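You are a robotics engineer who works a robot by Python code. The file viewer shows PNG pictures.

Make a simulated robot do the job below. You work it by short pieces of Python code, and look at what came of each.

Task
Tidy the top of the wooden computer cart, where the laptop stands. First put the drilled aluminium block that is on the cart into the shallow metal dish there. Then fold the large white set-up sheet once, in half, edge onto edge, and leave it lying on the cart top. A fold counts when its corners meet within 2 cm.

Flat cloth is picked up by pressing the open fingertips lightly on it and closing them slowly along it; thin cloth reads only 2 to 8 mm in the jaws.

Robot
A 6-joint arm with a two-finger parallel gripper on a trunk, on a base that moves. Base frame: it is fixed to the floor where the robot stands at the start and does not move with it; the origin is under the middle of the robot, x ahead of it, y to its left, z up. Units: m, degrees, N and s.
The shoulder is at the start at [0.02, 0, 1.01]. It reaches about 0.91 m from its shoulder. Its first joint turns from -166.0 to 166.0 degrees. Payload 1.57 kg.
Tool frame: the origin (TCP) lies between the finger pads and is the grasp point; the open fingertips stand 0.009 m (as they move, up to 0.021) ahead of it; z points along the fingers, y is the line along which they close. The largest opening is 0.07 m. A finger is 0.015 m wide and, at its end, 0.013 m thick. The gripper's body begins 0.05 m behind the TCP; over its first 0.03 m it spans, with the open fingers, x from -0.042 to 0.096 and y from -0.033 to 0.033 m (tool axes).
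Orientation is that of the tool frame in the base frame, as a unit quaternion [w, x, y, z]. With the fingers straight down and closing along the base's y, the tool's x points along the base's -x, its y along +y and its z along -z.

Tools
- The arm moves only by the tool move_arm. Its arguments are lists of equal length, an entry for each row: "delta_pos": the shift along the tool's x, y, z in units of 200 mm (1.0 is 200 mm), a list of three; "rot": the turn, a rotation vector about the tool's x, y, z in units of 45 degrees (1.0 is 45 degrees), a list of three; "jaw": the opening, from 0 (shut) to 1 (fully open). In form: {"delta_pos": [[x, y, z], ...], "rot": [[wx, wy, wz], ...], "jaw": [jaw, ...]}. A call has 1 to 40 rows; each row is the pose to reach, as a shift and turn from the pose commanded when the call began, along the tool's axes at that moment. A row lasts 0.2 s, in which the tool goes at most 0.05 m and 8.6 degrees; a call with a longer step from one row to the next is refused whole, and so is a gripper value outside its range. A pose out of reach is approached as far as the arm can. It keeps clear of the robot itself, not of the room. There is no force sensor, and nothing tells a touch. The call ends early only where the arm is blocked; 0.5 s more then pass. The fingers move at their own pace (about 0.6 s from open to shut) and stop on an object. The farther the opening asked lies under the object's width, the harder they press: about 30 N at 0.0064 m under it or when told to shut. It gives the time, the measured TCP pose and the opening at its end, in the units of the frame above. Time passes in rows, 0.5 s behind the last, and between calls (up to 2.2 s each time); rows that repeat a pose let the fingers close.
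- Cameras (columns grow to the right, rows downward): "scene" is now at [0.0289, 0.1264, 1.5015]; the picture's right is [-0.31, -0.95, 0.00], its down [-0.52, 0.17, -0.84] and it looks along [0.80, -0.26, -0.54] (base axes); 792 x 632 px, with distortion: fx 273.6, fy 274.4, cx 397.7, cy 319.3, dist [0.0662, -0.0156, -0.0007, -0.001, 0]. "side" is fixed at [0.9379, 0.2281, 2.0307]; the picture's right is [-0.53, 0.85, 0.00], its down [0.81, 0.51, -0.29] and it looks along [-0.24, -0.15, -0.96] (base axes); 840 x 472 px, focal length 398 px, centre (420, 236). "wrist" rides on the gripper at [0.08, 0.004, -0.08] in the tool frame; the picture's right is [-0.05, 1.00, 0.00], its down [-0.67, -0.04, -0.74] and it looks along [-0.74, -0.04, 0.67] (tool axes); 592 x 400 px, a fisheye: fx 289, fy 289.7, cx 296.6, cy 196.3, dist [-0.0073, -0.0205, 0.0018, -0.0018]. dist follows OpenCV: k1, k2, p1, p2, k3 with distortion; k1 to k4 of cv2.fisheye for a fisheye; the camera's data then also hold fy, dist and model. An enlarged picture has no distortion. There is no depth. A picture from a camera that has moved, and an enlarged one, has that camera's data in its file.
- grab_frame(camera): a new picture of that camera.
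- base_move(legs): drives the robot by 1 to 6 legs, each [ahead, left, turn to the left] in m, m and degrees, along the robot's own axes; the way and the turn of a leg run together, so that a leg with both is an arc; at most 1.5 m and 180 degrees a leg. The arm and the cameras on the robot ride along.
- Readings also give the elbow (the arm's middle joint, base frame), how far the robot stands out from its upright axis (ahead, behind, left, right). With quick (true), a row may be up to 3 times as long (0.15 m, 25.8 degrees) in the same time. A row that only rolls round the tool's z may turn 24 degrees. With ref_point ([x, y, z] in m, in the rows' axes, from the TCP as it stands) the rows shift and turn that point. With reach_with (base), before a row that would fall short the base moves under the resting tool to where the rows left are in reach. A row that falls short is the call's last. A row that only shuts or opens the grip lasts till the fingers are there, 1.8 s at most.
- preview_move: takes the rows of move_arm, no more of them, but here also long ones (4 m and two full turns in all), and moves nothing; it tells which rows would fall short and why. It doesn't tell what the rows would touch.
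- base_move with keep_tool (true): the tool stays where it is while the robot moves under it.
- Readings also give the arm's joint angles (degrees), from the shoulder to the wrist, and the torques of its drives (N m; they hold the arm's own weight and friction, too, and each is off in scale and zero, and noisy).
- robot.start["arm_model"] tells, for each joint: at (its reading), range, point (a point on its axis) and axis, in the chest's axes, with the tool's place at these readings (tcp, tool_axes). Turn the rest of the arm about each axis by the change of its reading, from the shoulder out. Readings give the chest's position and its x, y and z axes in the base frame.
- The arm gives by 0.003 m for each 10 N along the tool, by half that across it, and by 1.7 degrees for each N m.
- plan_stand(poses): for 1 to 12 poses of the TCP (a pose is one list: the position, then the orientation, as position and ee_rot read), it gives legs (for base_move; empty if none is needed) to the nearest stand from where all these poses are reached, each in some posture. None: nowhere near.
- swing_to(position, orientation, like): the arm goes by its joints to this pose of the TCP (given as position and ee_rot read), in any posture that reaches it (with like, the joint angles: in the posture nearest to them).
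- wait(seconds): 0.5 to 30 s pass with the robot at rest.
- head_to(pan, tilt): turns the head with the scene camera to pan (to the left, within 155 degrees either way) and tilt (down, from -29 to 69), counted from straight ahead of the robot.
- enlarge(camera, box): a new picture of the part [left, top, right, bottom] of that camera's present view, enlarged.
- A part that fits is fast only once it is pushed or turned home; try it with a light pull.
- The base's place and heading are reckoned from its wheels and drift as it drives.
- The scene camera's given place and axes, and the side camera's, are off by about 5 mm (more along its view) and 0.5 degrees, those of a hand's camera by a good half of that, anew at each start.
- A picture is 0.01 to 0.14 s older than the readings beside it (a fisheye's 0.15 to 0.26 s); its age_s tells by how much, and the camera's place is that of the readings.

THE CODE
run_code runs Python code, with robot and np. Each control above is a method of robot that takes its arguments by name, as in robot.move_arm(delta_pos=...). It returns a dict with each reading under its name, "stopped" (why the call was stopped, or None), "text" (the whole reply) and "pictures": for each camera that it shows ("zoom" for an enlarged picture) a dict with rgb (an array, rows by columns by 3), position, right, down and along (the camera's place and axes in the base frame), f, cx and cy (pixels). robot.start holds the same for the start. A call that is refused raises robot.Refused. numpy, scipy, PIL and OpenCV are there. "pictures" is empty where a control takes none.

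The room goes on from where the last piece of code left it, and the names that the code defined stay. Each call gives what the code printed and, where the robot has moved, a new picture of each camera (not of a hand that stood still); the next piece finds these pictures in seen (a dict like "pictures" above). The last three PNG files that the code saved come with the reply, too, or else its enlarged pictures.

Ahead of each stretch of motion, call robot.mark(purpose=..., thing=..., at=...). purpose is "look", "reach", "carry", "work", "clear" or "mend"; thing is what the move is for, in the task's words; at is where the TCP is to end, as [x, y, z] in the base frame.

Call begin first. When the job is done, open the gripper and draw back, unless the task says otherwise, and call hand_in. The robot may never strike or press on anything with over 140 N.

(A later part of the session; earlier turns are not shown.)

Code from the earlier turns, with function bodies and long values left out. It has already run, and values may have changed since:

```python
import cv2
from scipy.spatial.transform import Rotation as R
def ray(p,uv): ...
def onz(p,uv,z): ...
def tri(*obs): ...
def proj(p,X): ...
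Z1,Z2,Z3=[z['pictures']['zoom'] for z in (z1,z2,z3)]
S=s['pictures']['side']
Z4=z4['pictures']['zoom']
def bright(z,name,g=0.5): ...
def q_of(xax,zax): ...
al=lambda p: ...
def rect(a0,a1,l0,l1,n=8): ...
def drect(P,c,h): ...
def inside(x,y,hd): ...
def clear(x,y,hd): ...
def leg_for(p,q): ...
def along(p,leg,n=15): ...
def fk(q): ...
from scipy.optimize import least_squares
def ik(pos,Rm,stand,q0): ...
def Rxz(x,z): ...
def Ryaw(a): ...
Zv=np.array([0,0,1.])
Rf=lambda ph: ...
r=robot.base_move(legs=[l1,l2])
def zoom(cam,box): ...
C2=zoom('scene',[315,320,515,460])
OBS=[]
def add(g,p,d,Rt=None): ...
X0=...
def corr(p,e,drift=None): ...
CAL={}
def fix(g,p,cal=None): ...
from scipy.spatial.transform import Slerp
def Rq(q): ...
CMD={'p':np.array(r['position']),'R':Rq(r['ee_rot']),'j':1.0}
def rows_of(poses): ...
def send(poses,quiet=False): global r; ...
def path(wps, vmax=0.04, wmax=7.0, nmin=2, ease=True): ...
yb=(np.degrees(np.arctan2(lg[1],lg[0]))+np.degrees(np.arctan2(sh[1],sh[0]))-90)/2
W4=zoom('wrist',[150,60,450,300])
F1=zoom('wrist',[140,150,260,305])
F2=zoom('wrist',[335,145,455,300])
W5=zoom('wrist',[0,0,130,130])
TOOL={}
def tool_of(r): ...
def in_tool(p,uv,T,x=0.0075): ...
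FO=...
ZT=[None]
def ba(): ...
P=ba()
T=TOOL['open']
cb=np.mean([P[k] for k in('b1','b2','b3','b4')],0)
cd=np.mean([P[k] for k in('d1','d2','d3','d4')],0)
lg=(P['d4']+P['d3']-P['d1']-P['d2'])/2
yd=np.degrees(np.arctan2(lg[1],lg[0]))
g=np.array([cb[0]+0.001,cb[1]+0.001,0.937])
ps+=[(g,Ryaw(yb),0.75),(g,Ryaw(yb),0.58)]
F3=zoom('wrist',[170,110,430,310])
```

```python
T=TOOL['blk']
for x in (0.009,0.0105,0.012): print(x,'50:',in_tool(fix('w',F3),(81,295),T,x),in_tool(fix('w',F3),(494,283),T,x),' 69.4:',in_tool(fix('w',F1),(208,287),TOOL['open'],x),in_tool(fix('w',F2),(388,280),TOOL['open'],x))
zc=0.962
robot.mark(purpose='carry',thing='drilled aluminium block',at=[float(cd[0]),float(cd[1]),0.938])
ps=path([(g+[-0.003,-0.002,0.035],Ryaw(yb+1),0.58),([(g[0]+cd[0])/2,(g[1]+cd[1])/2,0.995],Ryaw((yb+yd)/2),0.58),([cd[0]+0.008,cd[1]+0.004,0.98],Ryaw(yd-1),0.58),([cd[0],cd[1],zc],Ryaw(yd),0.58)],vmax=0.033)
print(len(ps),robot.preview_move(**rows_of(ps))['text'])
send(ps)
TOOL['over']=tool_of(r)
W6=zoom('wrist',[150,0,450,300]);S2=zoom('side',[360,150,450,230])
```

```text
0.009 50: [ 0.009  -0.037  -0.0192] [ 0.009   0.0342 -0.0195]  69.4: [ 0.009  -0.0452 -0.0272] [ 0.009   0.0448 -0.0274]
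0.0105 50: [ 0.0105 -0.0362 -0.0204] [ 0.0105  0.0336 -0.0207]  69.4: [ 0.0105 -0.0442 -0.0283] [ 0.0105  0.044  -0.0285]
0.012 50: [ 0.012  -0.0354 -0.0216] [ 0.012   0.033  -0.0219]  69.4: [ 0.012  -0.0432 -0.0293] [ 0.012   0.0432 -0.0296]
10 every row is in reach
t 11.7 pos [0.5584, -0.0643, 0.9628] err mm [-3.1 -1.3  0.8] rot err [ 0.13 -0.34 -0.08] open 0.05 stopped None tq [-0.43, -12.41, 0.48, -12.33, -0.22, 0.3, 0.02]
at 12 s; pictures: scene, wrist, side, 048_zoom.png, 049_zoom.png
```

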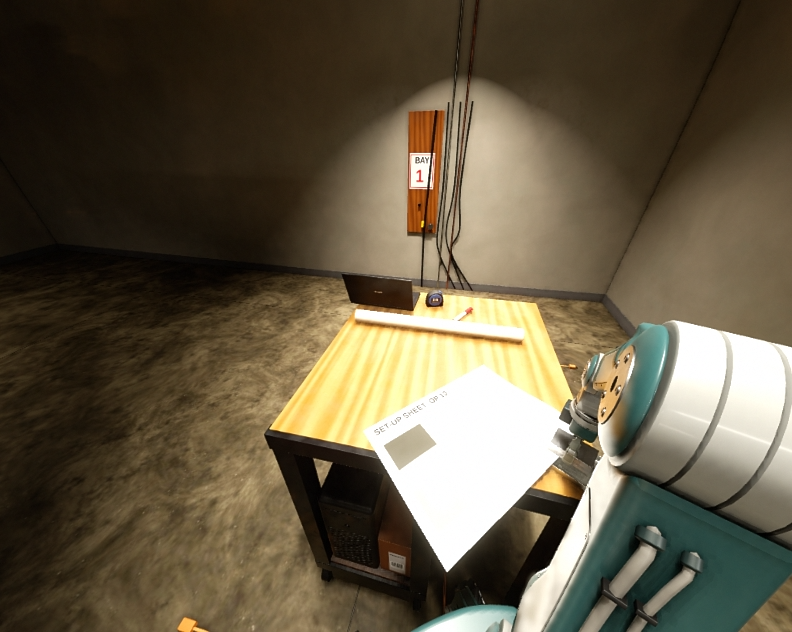

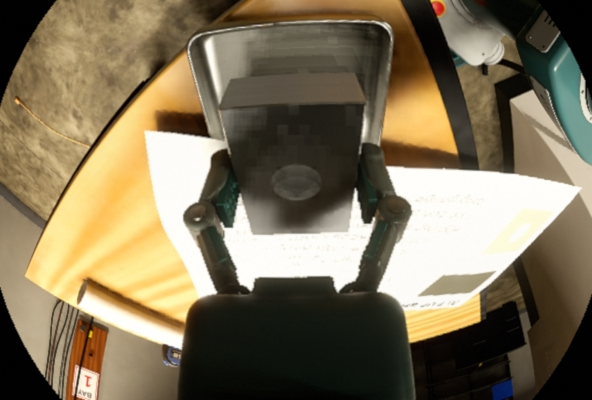

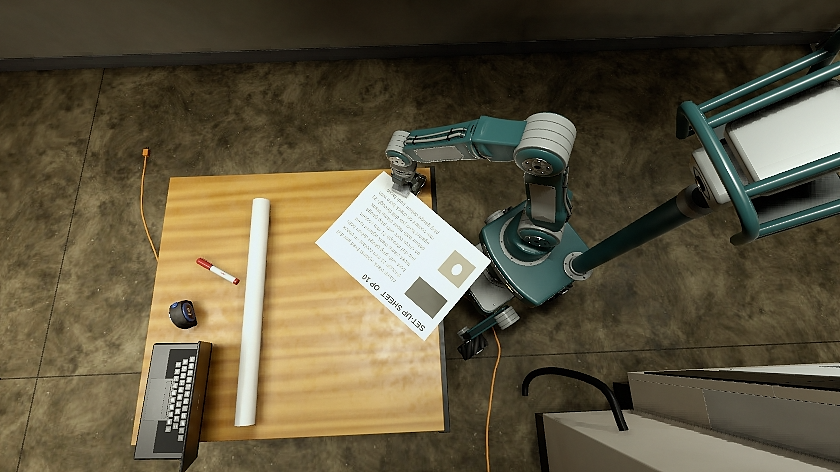

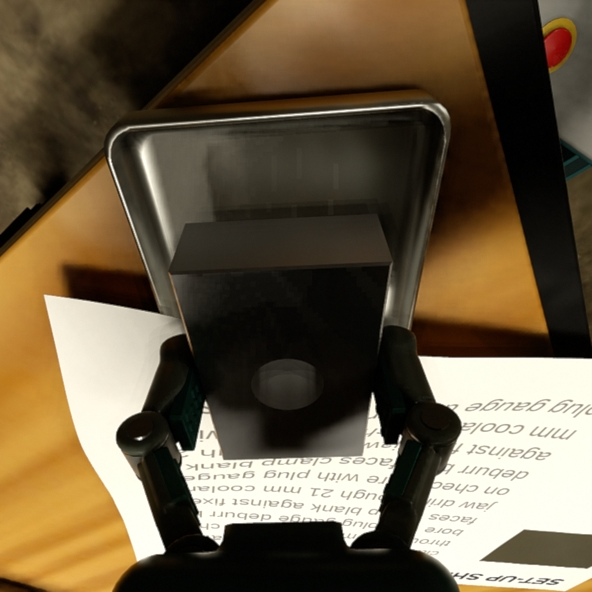

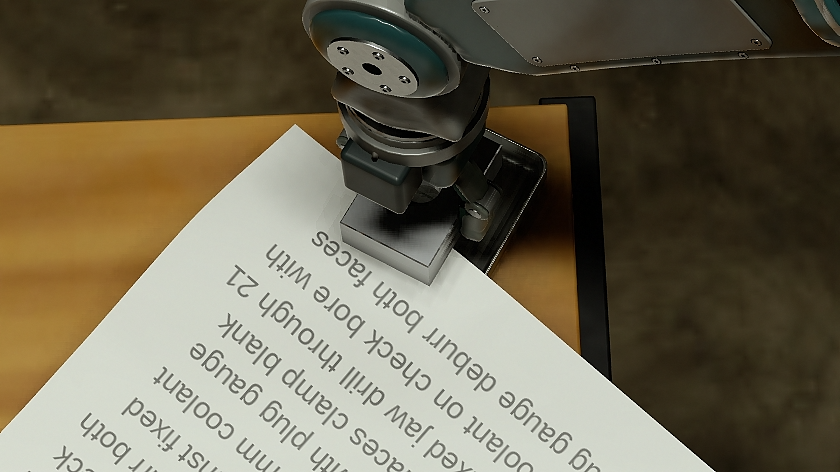

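```python
C5=zoom('scene',[530,395,610,485]);S3=zoom('side',[380,170,430,210]);W7=zoom('wrist',[195,120,400,260])
bright(C5,'a.png',0.7);bright(S3,'b.png',0.7);bright(W7,'c.png',0.6)
Sf=fix('side',seen['side']);Cf=fix('c',seen['scene']);Wf=fix('w',seen['wrist'])
print('A',tri((fix('side',S2),(296,124)),(fix('w',W6),(44,295))))
print('B',tri((Sf,(315,243)),(Cf,(484,366))))
print('C',tri((Sf,(424,341)),(Cf,(365,432))))
print('D',tri((Sf,(490,261)),(Cf,(447,571)),(Wf,(580,188))))
```

```text
A (array([ 0.5524, -0.1461,  0.9257]), [0.0008583739952129583, 0.0008583739952129618])
B (array([ 0.8448, -0.1961,  0.9052]), [0.0009157300224791337, 0.0009157300224790057])
C (array([0.9077, 0.2212, 0.9058]), [0.002144694558912551, 0.0021446945589125377])
D (array([0.615 , 0.2655, 0.9008]), [0.0009646914367726234, 0.0006465898168496485, 0.000506848219213278])
at 12 s; pictures: a.png, b.png, c.png
```

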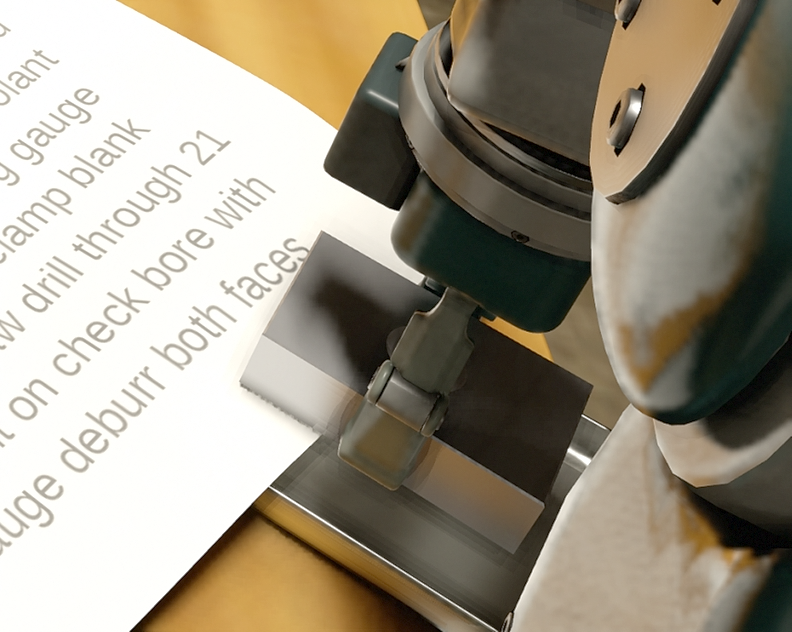

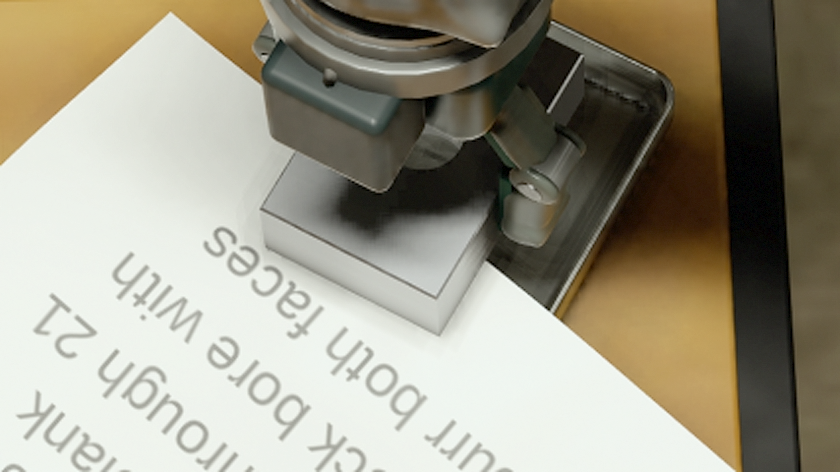

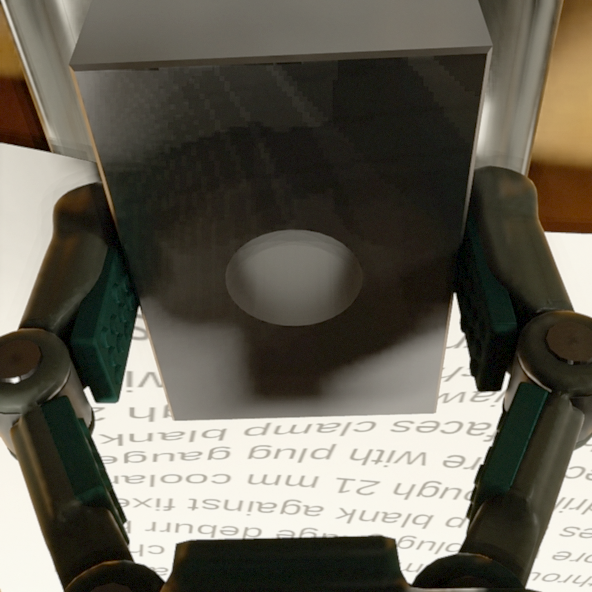

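```python
C6=zoom('scene',[355,355,600,580]);S4=zoom('side',[300,165,500,350]);W8=zoom('wrist',[360,130,592,330])
```

```text
at 12 s; pictures: 054_zoom.png, 055_zoom.png, 056_zoom.png
```

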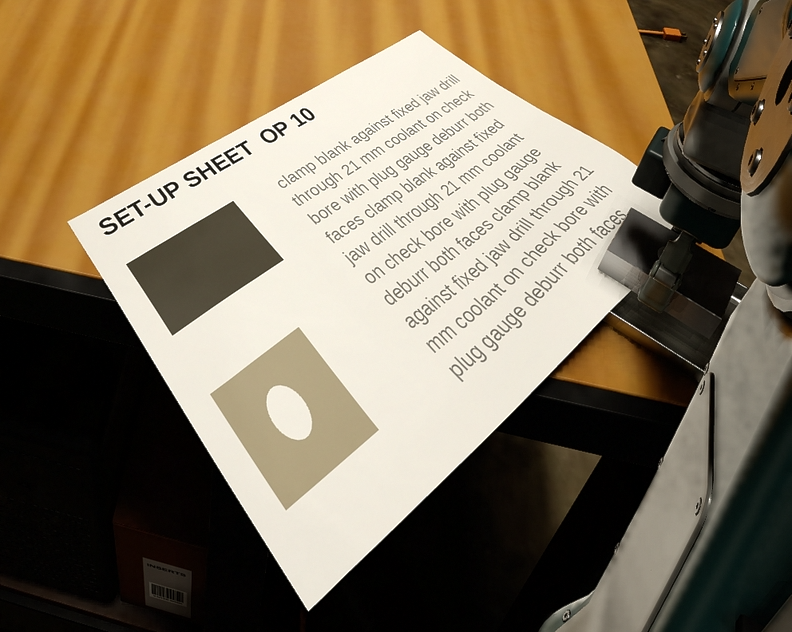

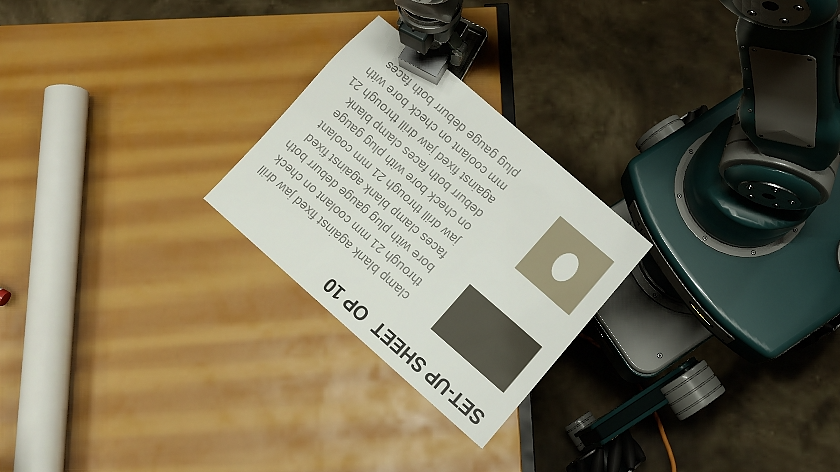

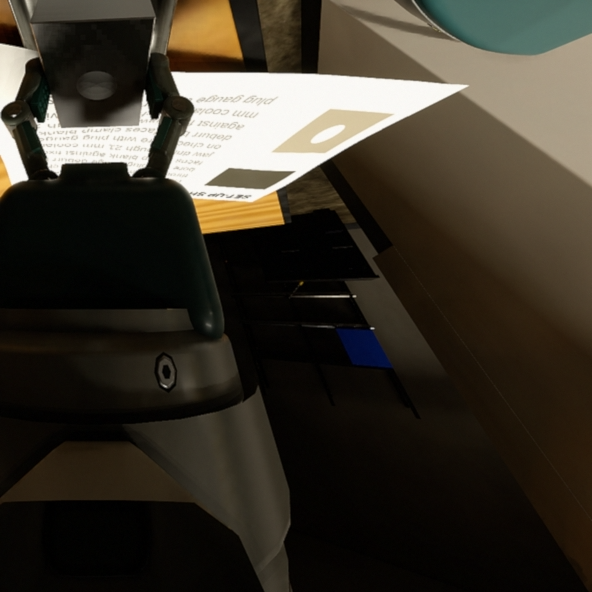

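```python
def projN(p,X):
    X=np.asarray(X,float)-p['position'];c=np.stack([X@p['right'],X@p['down'],X@p['along']],-1)
    return np.stack([p['f']*c[...,0]/c[...,2]+p['cx'],p.get('fy',p['f'])*c[...,1]/c[...,2]+p['cy']],-1)
def ortho(p,x0,x1,y0,y1,z,res=0.0006,gray=True):
    xs=np.arange(x0,x1,res);ys=np.arange(y0,y1,res);X,Y=np.meshgrid(xs,ys[::-1])
    uv=projN(p,np.stack([X,Y,np.full_like(X,z)],-1)).astype(np.float32)
    im=cv2.remap(p['rgb'],uv[...,0],uv[...,1],cv2.INTER_LINEAR)
    return cv2.cvtColor(im,cv2.COLOR_RGB2GRAY).astype(np.float32) if gray else im
a_,b_=fix('c',C6),fix('side',S4)
zs=np.arange(0.885,0.95,0.001);sc=[]
for z in zs:
    A_=ortho(a_,0.52,0.93,-0.22,0.29,z);B_=ortho(b_,0.52,0.93,-0.22,0.29,z)
    def nz(I):
        I=cv2.GaussianBlur(I,(0,0),1.8);I=I-cv2.GaussianBlur(I,(0,0),8);return I
    A_,B_=nz(A_),nz(B_);gb=lambda I:cv2.GaussianBlur(I,(0,0),12)
    sc.append(gb(A_*B_)/np.sqrt(gb(A_*A_)*gb(B_*B_)+1))
sc=np.array(sc);H=zs[sc.argmax(0)];Q=sc.max(0)
for i in range(10,H.shape[0],36): print('%6.3f'%(0.29-i*0.0006),' '.join(('%3d'%round((H[i,j]-0.9)*1000) if Q[i,j]>0.6 else '  .') for j in range(10,H.shape[1],30)))
for k,(a,b) in {'B':((420,30),(204,199)),'C':((67,221),(482,448)),'D':((309,611),(653,244)),'t1':((211,393),(570,314)),'t2':((300,327),(515,268)),'t3':((379,431),(561,216)),'t4':((286,510),(614,262)),'k1':((126,264),(503,393)),'k2':((234,201),(431,328)),'k3':((283,264),(470,284)),'k4':((173,335),(542,347))}.items():
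    X,e=tri((a_,a),(b_,b));print(k,X,al(X-[0.009,0.003,0]),e[0])
```

```text
0.284   .   .   .   .   .   .   0   .   .   0   .   .   .   .   .   .   .   .   .   7  32   .   .
 0.262   .   .   .   .   .   3   0  -1  -1  -1  -1   0   2   3   4   5   7   8   8   8  10   .   .
 0.241   .   .   .   .   6   6   5   4   1   0   0   1   2   3   5   6   8   9   9  10  10   .   .
 0.219   .   .   .   .   8   8   6   6   5   4   2   7   8  11  11   9   9  10  12  13  13  14   .
 0.198   .   .   .   9  10  10   7   7   7   5   8  10  10  13  13  12  10  13  14  13  13  14  14
 0.176   .   .   .  12  12  12   8   8   7   6   8  11  11  14  14  14  14  14  14  13  13  14   .
 0.154   .   .   .  14  14  14   8   7   7   8   9  12  13  14  14  14  14  14  14  13  12  14   .
 0.133   .   .   .  16  16  16   .   .   6   8   9  12  14  14  14  11  13  13  13  13  13  14   .
 0.111   .   .   .  18  18  15  12  12   .   .   .   .  14  13  12  11  11  13  13  13  13  14   .
 0.090   .   .   .  20  20  13  12  12  12  12  12  12  12  12  12  11  11  12  13  13  14  14  31
 0.068   .   .  24  24  23  14  13  12  12  12  12  12  13  13  12  12  13  13  13  13  14  14  35
 0.046   .   .   .  27  27  17  14  13  12  12  12  12  13  13  13  13  13  13  12  13  13  14  16
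 0.025   .  11   .  30  30  20  15  13  12  12  12  12  12  12  12  13  12  13  13  13  13   .  12
 0.003  10  11  33  33  28  24  19  14  13  12  12  12  12  12  12  13  13  13  12  13  13  16  15
-0.018  26  26  37  36  30  29  23  17  14  13  12  12  12  12  12  13  13  13  12  13  14  14  14
-0.040   .   .  36  36  35  32  27  20  16  13  13  12  13  13  13  13  13  11  13  13  13  13  16
-0.062   .   .   .   .  36  34  30  24  18  15  13  13  12  13  13  13  13   .  13  13  13   .  11
-0.083   .   .   .   .   .  35  32  28  21  17  14  13  13  12  12  12  13   .  14  14  14  13   .
-0.105   .   .   .   .   .  36  32  30  25  20  16  13  13  13  12  12  12  14  13  14  13  12  14
-0.126   .   .   .   .   .   .  34  32  24  21  18  16  14  13  13  13   .  13  13  13  12  13  14
-0.148   .   .   .   .   .   .  36  33  29  25  18  15  14  13  13  13   .  13  13  13  12  12  12
-0.170   .   .   . -15   8   .  36  32  29  25  22  19  16  15  13  13  12  13  14  14  13   8   .
-0.191   .   .   .   .   .   .   .  31  29  25  22  19  16  15  13  13  12  12  13  14   3 -10   .
-0.213   .   .   .   .   .   .   .  14  13  14  44  12  13  12  13  45  12  12  13   9  -4 -13   .
B [ 0.8451 -0.192   0.9133] [0.2309 0.3629] 0.0007151207369554286
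C [0.9079 0.2237 0.9149] [0.5183 0.0561] 0.0004480517599399115
D [0.6136 0.2675 0.9038] [ 0.3007 -0.1469] 0.0003458432676118731
t1 [0.7338 0.2287 0.9104] [ 0.3777 -0.0468] 1.1912574704886222e-05
t2 [0.7224 0.1496 0.9127] [0.3234 0.0119] 0.0007956851429601631
t3 [0.6424 0.1622 0.9084] [ 0.2647 -0.0438] 0.0002905457715432417
t4 [0.6551 0.2403 0.9039] [ 0.3195 -0.1009] 6.244571159517072e-05
k1 [0.8467 0.2116 0.9126] [0.4611 0.0313] 2.5066896696413665e-05
k2 [0.8297 0.1075 0.9133] [0.388  0.1074] 0.00015997488752942263
k3 [0.7649 0.1174 0.9084] [0.3402 0.0626] 0.0005114971161664247
k4 [0.7813 0.2213 0.9102] [ 0.4127 -0.0137] 0.00023371902445102098
at 12 s; pictures: none, as the robot has not moved
```

```python
Sf0=fix('side',S)
E0=onz(Sf0,(436,168),0.912);E1=onz(Sf0,(451,431),0.912);print('cart outer edge',E0,E1)
f1=(E1-E0)/np.linalg.norm(E1-E0);f2=np.array([f1[1],-f1[0],0])
al2=lambda p:np.array([(np.array(p)-E0)[:2]@f1[:2],(np.array(p)-E0)[:2]@f2[:2]])
cur={'A':np.array([0.5524,-0.1461,0.926]),'B':np.array([0.8451,-0.192,0.913]),'C':np.array([0.9079,0.2237,0.913]),'D':np.array([0.6136,0.2675,0.913])}
ang0=np.degrees(np.arctan2(*(cur['C']-cur['B'])[[1,0]]));print('now',ang0)
stn=(0.4584,0.3377,-24.5)
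Tn=TOOL['over'][0]
for ang,aa,ov in [(88,0.54,0.03),(84,0.55,0.03),(92,0.52,0.03)]:
    uu=np.array([np.cos(np.radians(ang)),np.sin(np.radians(ang)),0]);vv=np.array([uu[1],-uu[0],0])
    Mcd=E0+aa*f1-ov*f2
    cs={'C':Mcd+0.1485*vv,'D':Mcd-0.1485*vv};cs['B']=cs['C']-0.42*uu;cs['A']=cs['D']-0.42*uu
    blk=cs['A']+0.0816*uu-0.008*vv
    print('ang',ang,'blk',blk,{k:(x[:2].round(3).tolist(),al2(x).round(3).tolist()) for k,x in cs.items()})
    q=[-30,40,0,100,-60,80,0]
    for s_,h,ph in [(-0.04,0,-80),(0.015,0,-80),(0.05,0.08,-55),(0.12,0.15,-25),(0.21,0.17,5),(0.3,0.13,30),(0.38,0.06,50),(0.405,0.03,55),(0.47,0.06,55)]:
        Rm=Rxz(-vv,-Zv*np.cos(np.radians(ph))+uu*np.sin(np.radians(ph)))
        q,e=ik(Mcd-s_*uu+h*Zv,Rm,stn,q);print('   ',s_,h,ph,np.round(q),round(e,3))
```

```text
cart outer edge [ 0.4525 -0.0219  0.912 ] [1.0602 0.4007 0.912 ]
now 81.40925929461764
ang 88 blk [ 0.7105 -0.0217  0.912 ] {'C': ([1.027, 0.306], [0.659, 0.059]), 'D': ([0.73, 0.316], [0.421, -0.119]), 'B': ([1.013, -0.114], [0.407, 0.395]), 'A': ([0.716, -0.103], [0.169, 0.217])}
    -0.04 0 -80 [-52.  43.   0. 112. -60.  93.  68.] 0.0
    0.015 0 -80 [-45.  41.   0. 117. -65.  89.  69.] 0.0
    0.05 0.08 -55 [-37.  18.   0. 120. -56.  73.  47.] 0.0
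    0.12 0.15 -25 [-16.   5.   0. 112. -28.  63.   7.] 0.0
    0.21 0.17 5 [  7.  12.   0.  97.   4.  73. -31.] 0.0
    0.3 0.13 30 [ 22.  31.   0.  80.  21.  91. -48.] 0.0
    0.38 0.06 50 [ 30.  55.   0.  56.  30. 110. -53.] 0.0
    0.405 0.03 55 [ 32.  65.   0.  44.  32. 117. -52.] 0.0
    0.47 0.06 55 [ 36.  77.   0.  12.  38. 127. -42.] 0.166
ang 84 blk [ 0.696  -0.0034  0.912 ] {'C': ([1.035, 0.301], [0.662, 0.067]), 'D': ([0.739, 0.332], [0.438, -0.127]), 'B': ([0.991, -0.116], [0.388, 0.385]), 'A': ([0.695, -0.085], [0.163, 0.191])}
    -0.04 0 -80 [-51.  45.   0. 107. -57.  96.  66.] 0.0
    0.015 0 -80 [-45.  42.   0. 113. -62.  92.  68.] 0.0
    0.05 0.08 -55 [-37.  20.   0. 117. -53.  76.  48.] 0.0
    0.12 0.15 -25 [-17.   6.   0. 111. -28.  65.  11.] 0.0
    0.21 0.17 5 [  7.  11.   0.  99.   5.  72. -27.] 0.0
    0.3 0.13 30 [ 23.  28.   0.  85.  22.  88. -46.] 0.0
    0.38 0.06 50 [ 32.  50.   0.  65.  30. 105. -53.] 0.0
    0.405 0.03 55 [ 34.  59.   0.  56.  32. 111. -53.] 0.0
    0.47 0.06 55 [ 37.  78.   0.  12.  39. 131. -40.] 0.018
ang 92 blk [ 0.7177 -0.044   0.912 ] {'C': ([1.011, 0.305], [0.645, 0.05]), 'D': ([0.714, 0.294], [0.395, -0.11]), 'B': ([1.025, -0.115], [0.417, 0.403]), 'A': ([0.729, -0.125], [0.168, 0.243])}
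    -0.04 0 -80 [-52.  40.   0. 119. -63.  90.  71.] 0.0
    0.015 0 -80 [-45.  38.   0. 123. -69.  86.  72.] 0.0
    0.05 0.08 -55 [-36.  15.   0. 125. -60.  69.  47.] 0.0
    0.12 0.15 -25 [-14.   4.   0. 114. -29.  60.   2.] 0.0
    0.21 0.17 5 [  8.  13.   0.  96.   4.  74. -36.] 0.0
    0.3 0.13 30 [ 22.  34.   0.  75.  19.  94. -51.] 0.0
    0.38 0.06 50 [ 29.  60.   0.  46.  28. 116. -53.] 0.0
    0.405 0.03 55 [ 31.  73.   0.  27.  33. 125. -49.] 0.0
    0.47 0.06 55 [ 35.  77.   0.  12.  36. 123. -45.] 0.304
at 12 s; pictures: none, as the robot has not moved
```

```python
def fitblock(p,T,obs):
    q=fix('w',p)
    def f(x):
        Rb=R.from_rotvec(x[3:6]).as_matrix();L,Wd,Hh=x[6:9]
        pts={'b1':[L/2,-Wd/2,0],'b2':[L/2,Wd/2,0],'b3':[-L/2,Wd/2,0],'b4':[-L/2,-Wd/2,0],'c1':[L/2,-Wd/2,Hh],'c2':[L/2,Wd/2,Hh]}
        o=[]
        for k,uv in obs.items(): o+=list(proj(q,T[0]+T[1]@(x[:3]+Rb@np.array(pts[k])))-uv)
        return np.r_[o,(L-0.075)/0.0003,(Wd-0.05)/0.0001,(Hh-0.025)/0.002,x[3:6]/0.01]
    rr=least_squares(f,[0,0,0,0,0,0,0.075,0.05,0.025],x_scale=0.01);return rr.x,np.abs(rr.fun).max()
print(fitblock(F3,TOOL['blk'],{'b1':(122,78),'b2':(433,65),'b3':(392,333),'b4':(198,339),'c1':(144,11)}))
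print(fitblock(W6,TOOL['over'],{'b1':(169,272),'b2':(391,263),'b3':(363,454),'b4':(222,459),'c1':(186,224),'c2':(378,214)}))
for x in (0.009,): print('pins',in_tool(fix('w',W6),(134,432),TOOL['over'],x),in_tool(fix('w',W6),(437,422),TOOL['over'],x))
ys=5.35;g2=np.array([0.693,0.001,0.937])
robot.mark(purpose='mend',thing='set-up sheet clinging to the block',at=g2.tolist())
ps=path([([0.60,-0.047,0.968],Ryaw(4.3),0.58),([0.68,-0.005,0.957],Ryaw(ys),0.58),(g2+[0,0,0.006],Ryaw(ys),0.58)],vmax=0.025)
ps+=[(g2+[0,0,0.002],Ryaw(ys),0.58),(g2,Ryaw(ys),0.58),(g2,Ryaw(ys),0.88)]
send(ps)
TOOL['down']=tool_of(r)
W9=zoom('wrist',[100,40,500,320]);S5=zoom('side',[290,200,510,420])
```

```text
(array([ 0.0001, -0.0014,  0.0025,  0.0021,  0.0035,  0.0022,  0.075 ,  0.05  ,  0.0236]), np.float64(0.9458632469429915))
(array([ 0.0002,  0.0006,  0.0023, -0.0025,  0.0058,  0.0026,  0.0749,  0.05  ,  0.0238]), np.float64(1.2524657953717337))
pins [ 0.009  -0.0361 -0.0207] [ 0.009   0.0364 -0.0206]
t 14.3 pos [0.691, 0.0006, 0.9387] err mm [-2.  -0.4  1.7] rot err [-0.11 -0.12  0.04] open 0.0613 stopped None tq [-0.63, -10.3, 0.93, -10.32, -0.09, 0.14, 0.05]
at 14 s; pictures: scene, wrist, side, 058_zoom.png, 059_zoom.png
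```

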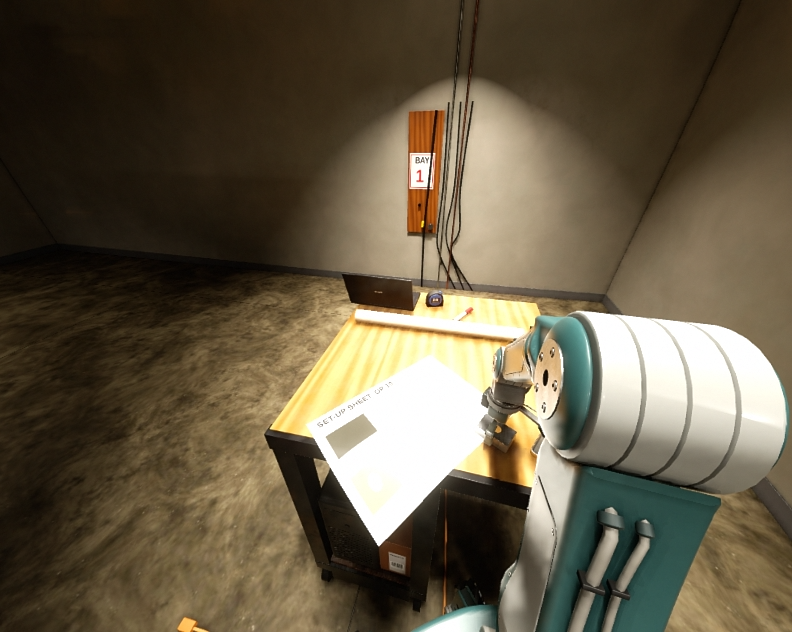

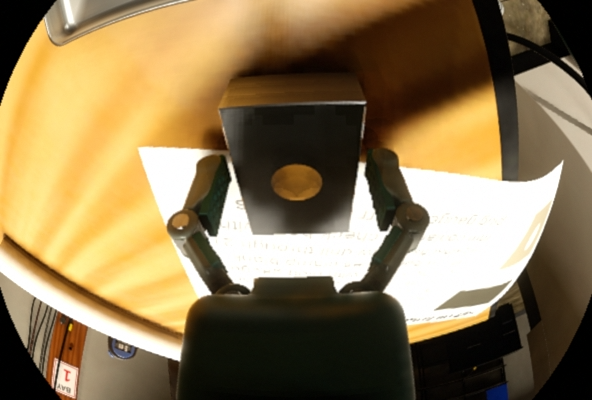

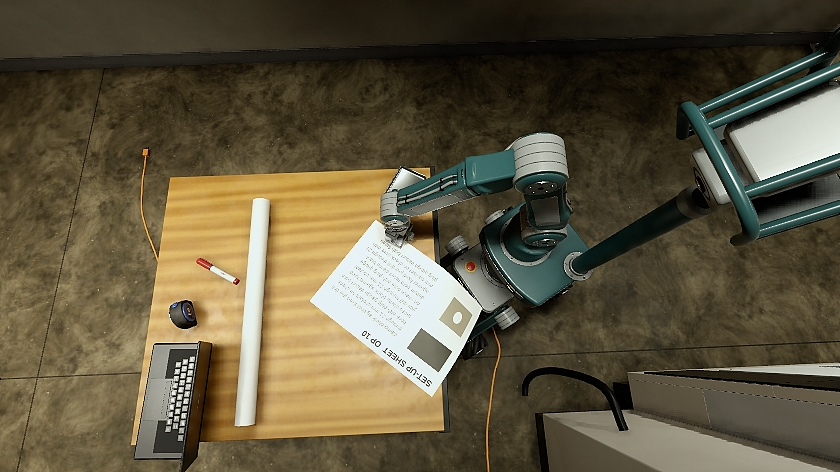

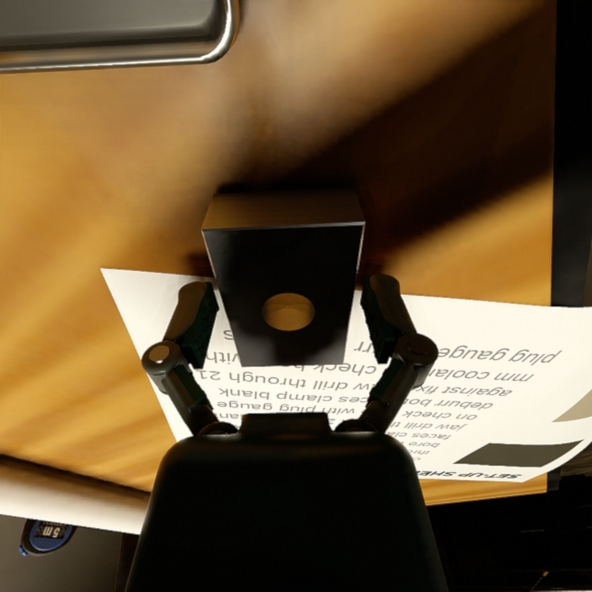

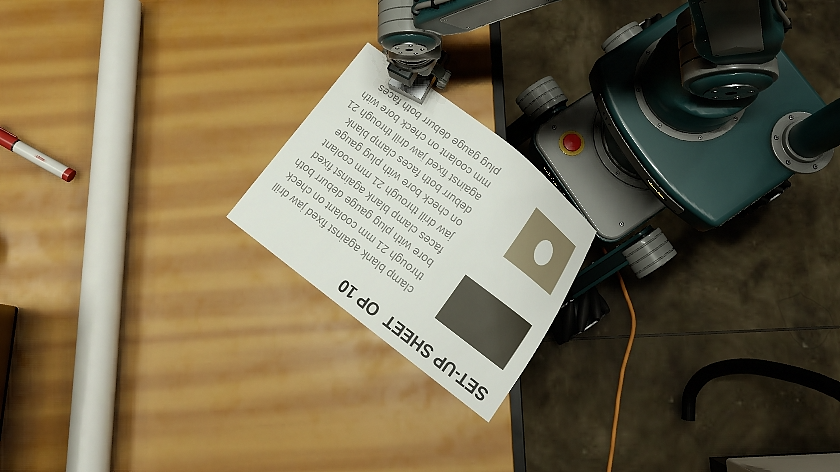

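```python
def camT(p):
    Rm=np.c_[p['right'],p['down'],p['along']];U,_,Vt=np.linalg.svd(Rm);return np.array(p['position']),U@Vt
pc,Rc=camT(fix('w',F1));T=TOOL['open'];MNT=(T[1].T@(pc-T[0]),T[1].T@Rc)
def toolcam(p):
    o=dict(p);o.update(position=MNT[0],right=MNT[1][:,0],down=MNT[1][:,1],along=MNT[1][:,2]);return o
def worldcam(p,T):
    Rm=T[1]@MNT[1];o=dict(p);o.update(position=T[0]+T[1]@MNT[0],right=Rm[:,0],down=Rm[:,1],along=Rm[:,2]);return o
def it(p,uv,x=0.009):
    o,d=ray(toolcam(p),uv);return o+d*(x-o[0])/d[0]
for nm,p in (('open',F1),('blk',F3),('over',W6),('down',W9)):
    pc,Rc=camT(p);T=TOOL[nm];print(nm,T[1].T@(pc-T[0]),np.degrees(R.from_matrix((T[1].T@Rc).T@MNT[1]).as_rotvec()))
print('69.4',it(F1,(208,287)),it(F2,(388,280)))
print('50',it(F3,(81,295)),it(F3,(494,283)),it(W6,(134,432)),it(W6,(437,422)))
print('61.3',it(W9,(158,353)),it(W9,(419,344)))
def fitblock2(p,obs):
    q=toolcam(p)
    def f(x):
        Rb=R.from_rotvec(x[3:6]).as_matrix();L,Wd,Hh=x[6:9]
        pts={'b1':[L/2,-Wd/2,0],'b2':[L/2,Wd/2,0],'b3':[-L/2,Wd/2,0],'b4':[-L/2,-Wd/2,0],'c1':[L/2,-Wd/2,Hh],'c2':[L/2,Wd/2,Hh]}
        o=[]
        for k,uv in obs.items(): o+=list(proj(q,x[:3]+Rb@np.array(pts[k]))-uv)
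        return np.r_[o,(L-0.075)/0.0003,(Wd-0.05)/0.0001,(Hh-0.025)/0.002,x[3:6]/0.01]
    rr=least_squares(f,[0,0,0,0,0,0,0.075,0.05,0.025],x_scale=0.01);return rr.x,np.abs(rr.fun).max()
print(fitblock2(F3,{'b1':(122,78),'b2':(433,65),'b3':(392,333),'b4':(198,339),'c1':(144,11)}))
print(fitblock2(W6,{'b1':(169,272),'b2':(391,263),'b3':(363,454),'b4':(222,459),'c1':(186,224),'c2':(378,214)}))
print(fitblock2(W9,{'b1':(201,230),'b2':(365,223),'b3':(344,364),'b4':(241,367),'c1':(214,195),'c2':(356,189)}))
C7=zoom('scene',[295,345,545,555])
```

```text
open [ 0.0809  0.0046 -0.0807] [-0.1891  0.0387 -0.0093]
blk [ 0.0817  0.0032 -0.0805] [-0.1126 -0.1015  0.1108]
over [ 0.0818  0.0052 -0.0811] [-0.2474 -0.066   0.1156]
down [ 0.0818  0.0049 -0.0802] [-0.1062 -0.016  -0.0024]
69.4 [ 0.009  -0.0452 -0.0272] [ 0.009   0.0448 -0.0274]
50 [ 0.009  -0.0354 -0.0197] [ 0.009   0.0351 -0.0202] [ 0.009  -0.0364 -0.021 ] [ 0.009   0.0352 -0.0211]
61.3 [ 0.009  -0.0417 -0.0234] [ 0.009   0.0413 -0.0232]
(array([-0.0006, -0.0002,  0.0024,  0.002 ,  0.0046,  0.0052,  0.075 ,  0.05  ,  0.0237]), np.float64(0.9660489341304981))
(array([-0.0007, -0.0002,  0.0026, -0.003 ,  0.005 ,  0.0052,  0.0749,  0.05  ,  0.0238]), np.float64(1.3004118753435705))
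(array([-0.0004,  0.    ,  0.0018, -0.0066,  0.0036,  0.0043,  0.0749,  0.05  ,  0.023 ]), np.float64(1.081478687060212))
at 14 s; pictures: 061_zoom.png
```

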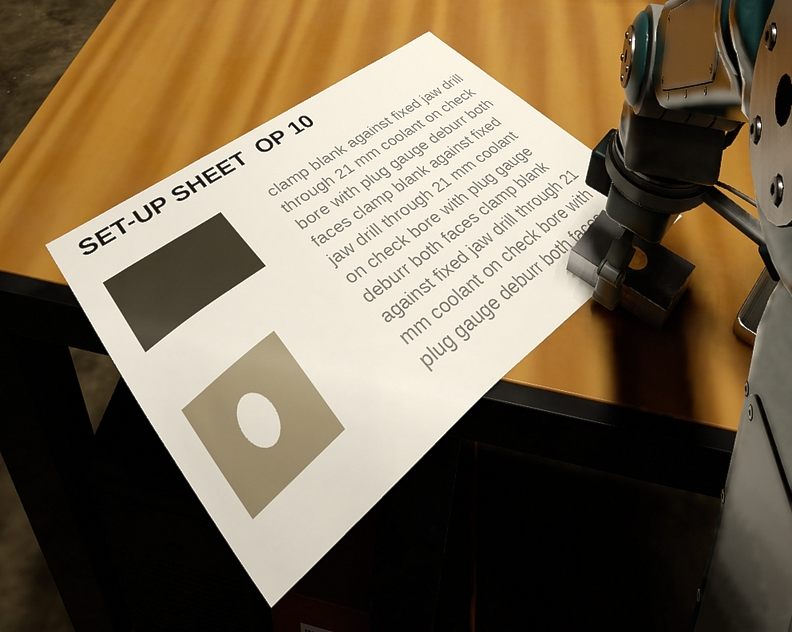

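```python
CMD['p']=CMD['p']+np.array([-0.002,-0.0008,0.0013]);CMD['R']=R.from_rotvec(np.radians([0,-0.25,0])).as_matrix()@CMD['R']
def tip(w):
    L=0.0355;return 0.009+0.96*(np.sqrt(L*L-(0.027-(0.0694-w)/2)**2)-np.sqrt(L*L-0.027**2))
J=lambda w:w/0.0697
bv=np.array([np.cos(np.radians(5.4)),np.sin(np.radians(5.4)),0])
def Ryz(y,z):
    z=np.array(z,float);z/=np.linalg.norm(z);y=np.array(y,float);y-=z*(y@z);y/=np.linalg.norm(y);return np.c_[np.cross(y,z),y,z]
ta=np.radians(10);Rh=Ryz(bv*np.cos(ta)-Zv*np.sin(ta),-Zv*np.cos(ta)-bv*np.sin(ta))
bc=np.array([0.6915,0.0003,0.913]);w0=0.012
Hw=bc+bv*(0.0375+0.031)
def tcp_for(Hw,w,Rm): return Hw-Rm@np.array([0,w/2+0.003,tip(w)])
pre=tcp_for(Hw+[0,0,0.006],w0,Rh);print(pre)
sl=Slerp([0,1],R.from_matrix([CMD['R'],Rh]));Rs=lambda t:sl(t).as_matrix()
p_=CMD['p']
ps=path([(p_+[0.002,0,0.028],Rs(0.01),0.88),(p_+[0.03,0.003,0.042],Rs(0.4),0.6),(pre+[0.003,0,0.03],Rs(0.88),J(w0)),(pre,Rh,J(w0))],vmax=0.025,wmax=8)
print(len(ps),robot.preview_move(**rows_of(ps))['text'])
robot.mark(purpose='mend',thing='set-up sheet clinging to the block',at=pre.tolist())
send(ps)
TOOL['pre']=tool_of(r)
W10=zoom('wrist',[100,80,360,290]);C8=zoom('scene',[440,380,530,460])
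```

```text
[0.7545 0.0063 0.9412]
14 every row is in reach
t 17.5 pos [0.7555, 0.0077, 0.9404] err mm [ 1.   1.4 -0.8] rot err [0.14 0.41 0.12] open 0.0117 stopped None tq [0.07, -13.57, 0.77, -10.6, -0.23, 0.45, -0.08]
at 18 s; pictures: scene, wrist, side, 064_zoom.png, 065_zoom.png
```

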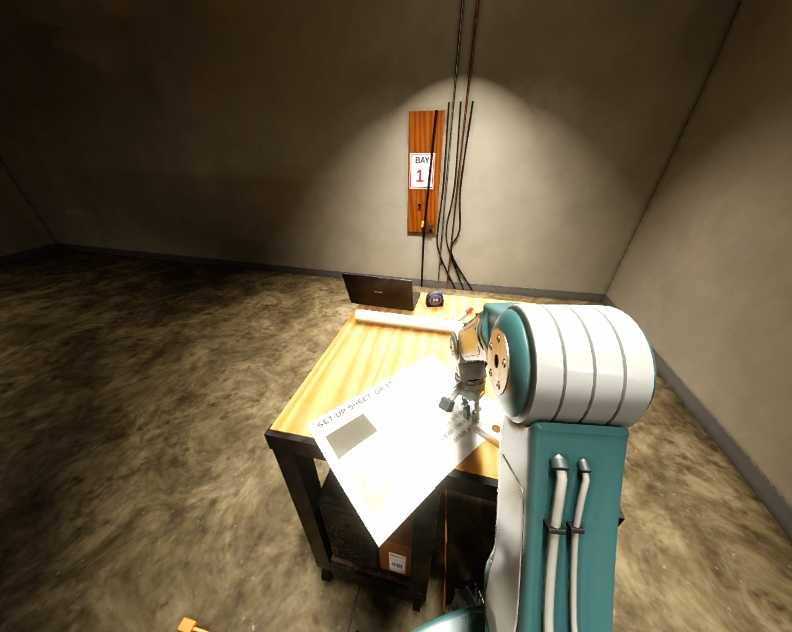

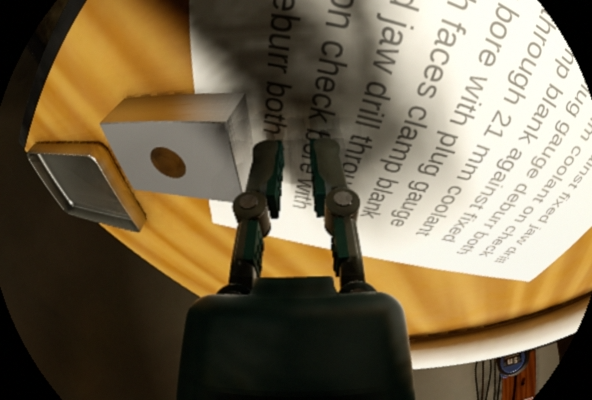

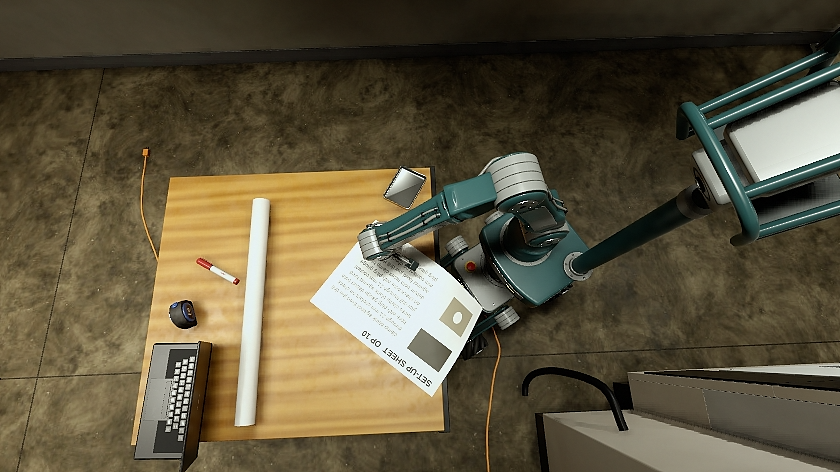

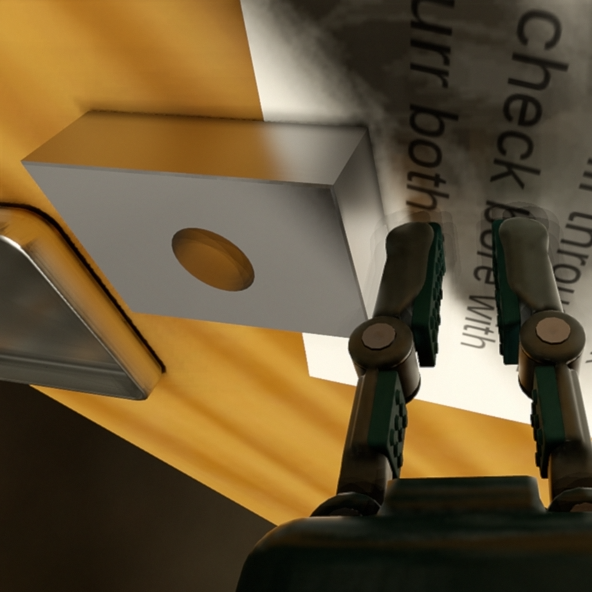

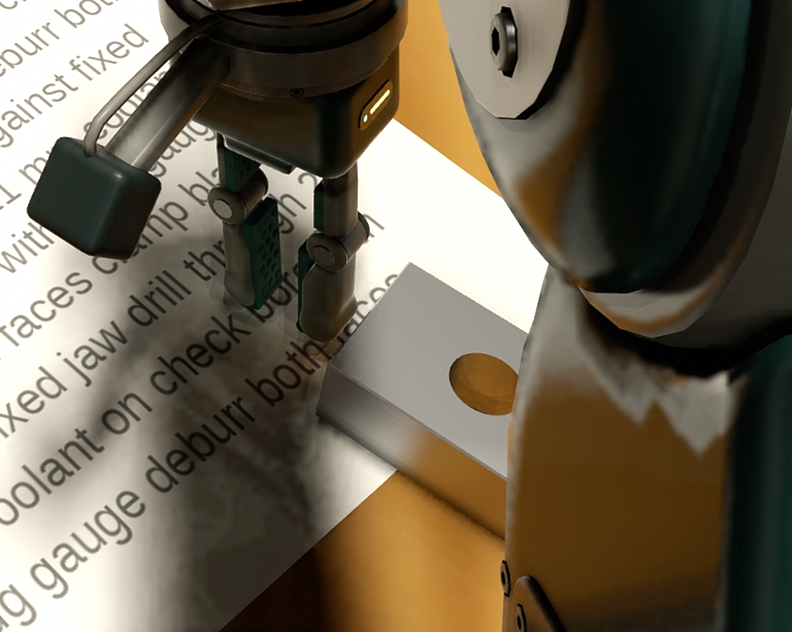

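```python
q=toolcam(W10);Rt=TOOL['pre'][1]
obs={'b2':(21,161),'b3':(333,186),'b1':(132,311),'c2':(91,111),'c3':(365,126),'h':(213.5,259.5)}
def f(x):
    Rb=Rt.T@R.from_rotvec(x[3:6]).as_matrix()@R.from_euler('z',5.4,degrees=True).as_matrix();Hh=x[6]
    pts={'b1':[-.0375,-.025,Hh],'b2':[-.0375,.025,Hh],'b3':[.0375,.025,Hh],'c2':[-.0375,.025,0],'c3':[.0375,.025,0],'h':[0,0,Hh]}
    o=[]
    for k,uv in obs.items(): o+=list(proj(q,Rt.T@x[:3]+Rb@np.array(pts[k]))-uv)
    return np.r_[o,x[3:5]/0.005,x[5]/0.03,(Hh-0.024)/0.001]
rr=least_squares(f,[-0.064,-0.007,-0.028,0,0,0,0.024],x_scale=0.01);print(rr.x,np.abs(rr.fun).max())
print('block bottom centre (measured frame)',TOOL['pre'][0]+rr.x[:3],'(command frame)',CMD['p']+rr.x[:3])
print('pins',it(W10,(377,336)),it(W10,(553,330)))
print('hold tip above table',(Rt@np.array([0,0.009,tip(0.0117)]))[2]-rr.x[2])
```

```text
[-0.0671 -0.0066 -0.0328  0.      0.0033 -0.019   0.0246] 1.77567362118441
block bottom centre (measured frame) [0.6884 0.0011 0.9076] (command frame) [ 0.6874 -0.0003  0.9083]
pins [ 0.009  -0.0171 -0.0155] [ 0.009   0.0166 -0.0156]
hold tip above table 0.01063252647502394
at 18 s; pictures: none, as the robot has not moved
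```

```python
W11=zoom('wrist',[470,230,570,320]);W12=zoom('wrist',[180,0,460,250])
# metric texture of the sheet from the flat views
Pm={'A':(0,0),'B':(0,0.297),'C':(0.42,0.297),'D':(0.42,0)}
TR=0.0004
Hm=cv2.getPerspectiveTransform(np.float32([(722,461.5),(631.5,157),(137.5,146),(48.5,438.5)]),np.float32([np.array(Pm[k])/TR for k in 'ABCD']))
TEX=cv2.warpPerspective(cv2.cvtColor(C2['rgb'],cv2.COLOR_RGB2GRAY),Hm,(1050,743)).astype(np.float32)
def hp(I,s1=1.5,s2=8):
    I=np.log(cv2.GaussianBlur(I.astype(np.float32),(0,0),s1)+10);return I-cv2.GaussianBlur(I,(0,0),s2)
def sheet_height(p,Rt,A0,ang0,region,maskfn=None,z0=-0.028):
    q=toolcam(p);Rm=Rt@MNT[1];q.update(position=Rt@MNT[0],right=Rm[:,0],down=Rm[:,1],along=Rm[:,2])
    us,vs=np.meshgrid(np.arange(region[0],region[1],TR*2),np.arange(region[2],region[3],TR*2))
    Tt=hp(cv2.remap(TEX,(us/TR).astype(np.float32),(vs/TR).astype(np.float32),cv2.INTER_LINEAR),1.0,5)
    g_=cv2.cvtColor(p['rgb'],cv2.COLOR_RGB2GRAY).astype(np.float32)
    def warp(x):
        uu=np.array([np.cos(x[3]),np.sin(x[3]),0]);vv=np.array([uu[1],-uu[0],0])
        uv=projN(q,x[:3]+us[...,None]*uu+vs[...,None]*vv).astype(np.float32)
        ok=(uv>3).all(-1)&(uv<588).all(-1)
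        if maskfn: ok&=maskfn(uv)
        return hp(cv2.remap(g_,uv[...,0],uv[...,1],cv2.INTER_LINEAR,borderMode=cv2.BORDER_REPLICATE),1.0,5),ok
    def cost(x):
        I,ok=warp(x);a=I[ok]-I[ok].mean();b=Tt[ok]-Tt[ok].mean();return -(a@b)/np.sqrt((a@a)*(b@b))
    from scipy.optimize import minimize
    best=None
    for dz in (-0.005,-0.002,0.001):
      for dx in (-0.003,0,0.003):
        x0=np.r_[A0[0]+dx,A0[1],z0+dz,np.radians(ang0)]
        m=minimize(cost,x0,method='Nelder-Mead',options=dict(initial_simplex=np.vstack([x0,x0+np.diag([0.003,0.003,0.002,0.015])]),xatol=2e-5,fatol=1e-4))
        if best is None or m.fun<best.fun: best=m
    return best.x,best.fun
qw=worldcam(W10,(np.zeros(3),Rt));A0=onz(qw,(309,376),-0.03);print(A0)
print(sheet_height(W12,Rt,A0,83,(0.02,0.16,0.05,0.16),lambda uv:~((uv[...,0]<390)&(uv[...,1]>300)),z0=-0.028))
```

```text
[-0.0659 -0.0871 -0.03  ]
(array([-0.067 , -0.0903, -0.0313,  1.4988]), np.float64(-0.8204475045204163))
at 18 s; pictures: 067_zoom.png, 068_zoom.png
```

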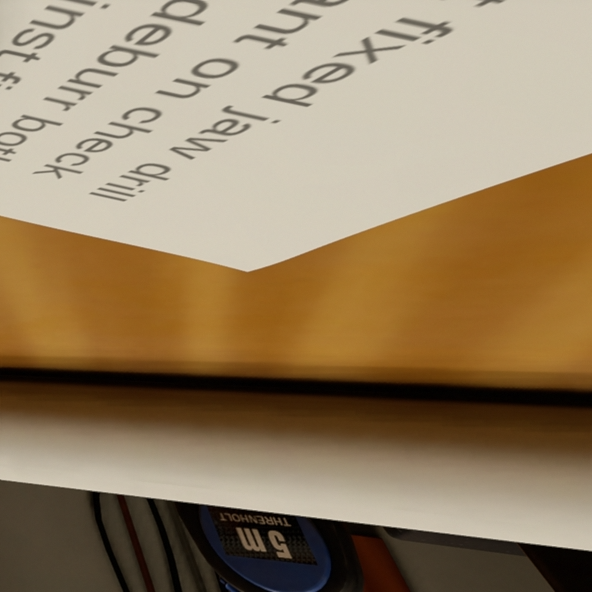

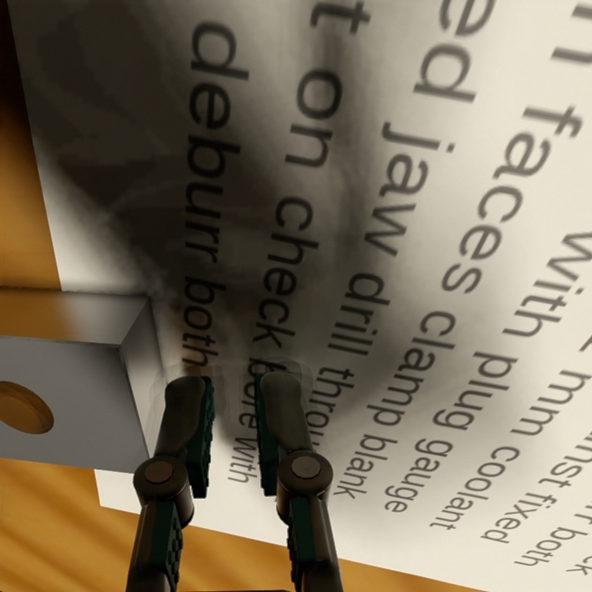

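```python
for z in (-0.027,-0.030,-0.033):
    a=onz(worldcam(W10,(np.zeros(3),Rt)),(309,376),z);b=onz(worldcam(W11,(np.zeros(3),Rt)),(247,271),z);print(z,a,b,np.linalg.norm(a-b),np.degrees(np.arctan2(*(b-a)[[1,0]]))+90)
s5=fix('side',S5);c7=fix('c',C7)
a=onz(s5,(368,42),0.913);b=onz(s5,(226,216),0.913);c=onz(s5,(488,421),0.913);print(a,b,c,np.degrees(np.arctan2(*(b-a)[[1,0]]))+90,np.degrees(np.arctan2(*(c-b)[[1,0]])))
print('D',tri((s5,(597,233)),(c7,(272,607))),'C',tri((s5,(488,421)),(c7,(46,245))),'B',tri((s5,(226,216)),(c7,(429,31))))
# differential: scene zoom vs hand camera on the near block corner and the pins
c8=fix('c',C8);T=TOOL['pre']
for nm,Xt,uv in (('pin hold',[0.009,0.0166,-0.0156],(222,208)),('pin push',[0.009,-0.0171,-0.0155],(323,255))):
    X=T[0]+T[1]@np.array(Xt);print(nm,proj(c8,X),uv, onz(c8,uv,X[2])-X)
print('block corner',tri((c8,(328,365)),(worldcam(W10,T),(333,186))),tri((c8,(316,411)),(worldcam(W10,T),(365,126))))
```

```text
-0.027 [-0.0638 -0.0824 -0.027 ] [ 0.2189 -0.1035 -0.027 ] 0.28347755188803414 85.73583573365451
-0.03 [-0.0659 -0.0871 -0.03  ] [ 0.2247 -0.1088 -0.03  ] 0.29144348915279183 85.7358357336545
-0.033 [-0.068  -0.0919 -0.033 ] [ 0.2306 -0.1141 -0.033 ] 0.29940942641754964 85.7358357336545
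[ 0.6916 -0.0837  0.913 ] [ 0.9887 -0.1049  0.913 ] [1.0164 0.315  0.913 ] 85.91206919493858 86.22455846799178
D (array([0.7341, 0.3185, 0.8355]), [0.0011754535616878114, 0.0011754535616879296]) C (array([1.0165, 0.3154, 0.9136]), [0.0005069926367080458, 0.0005069926367079203]) B (array([ 0.9889, -0.1044,  0.9135]), [0.00042733986488313315, 0.0004273398648827602])
pin hold [221.7125 214.7851] (222, 208) [ 0.0015 -0.0022  0.    ]
pin push [321.5377 261.6511] (323, 255) [ 0.0011 -0.0024  0.    ]
block corner (array([0.7258, 0.0295, 0.9361]), [0.0017581244339321463, 0.0017581244339321914]) (array([0.7259, 0.0314, 0.9158]), [0.0022063591696643383, 0.00220635916966428])
at 18 s; pictures: none, as the robot has not moved
```

```python
x0_,_=sheet_height(W12,Rt,A0,86,(0.02,0.16,0.05,0.16),lambda uv:~((uv[...,0]<390)&(uv[...,1]>300)),z0=-0.030);print(x0_)
qw=worldcam(W10,(np.zeros(3),Rt))
print('dish foot rel',[onz(qw,uv,-0.0325) for uv in [(165,371),(100,280),(40,212)]],'block near end',onz(qw,(132,311),-0.008))
pp=CMD['p']+np.array([0,0,-0.0095])-0.004*bv
robot.mark(purpose='mend',thing='set-up sheet clinging to the block',at=pp.tolist())
p_=CMD['p']
send([(p_+(pp-p_)*t,Rh,J(w0)) for t in (0.5,0.85,1.0)])
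TOOL['press']=tool_of(r)
W13=zoom('wrist',[180,0,460,250])
x1_,c_=sheet_height(W13,Rt,x0_[:3]+0.004*bv,86,(0.02,0.16,0.05,0.16),lambda uv:~((uv[...,0]<390)&(uv[...,1]>300)),z0=-0.021);print(x1_,c_,x1_-x0_)
```

```text
[-0.067  -0.0903 -0.0314  1.4989]
dish foot rel [array([-0.1374, -0.1078, -0.0325]), array([-0.1393, -0.0524, -0.0325]), array([-0.1449, -0.0233, -0.0325])] block near end [-0.1025 -0.0342 -0.008 ]
t 18.4 pos [0.752, 0.0064, 0.939] err mm [1.5 0.5 7.3] rot err [-0.13 -0.42  0.31] open 0.0124 stopped None tq [1.98, -7.7, 0.82, -4.38, -0.89, 0.66, -0.05]
[-0.0658 -0.0903 -0.0262  1.4975] -0.8385001420974731 [ 0.0012  0.      0.0052 -0.0014]
at 18 s; pictures: scene, wrist, side, 070_zoom.png
```

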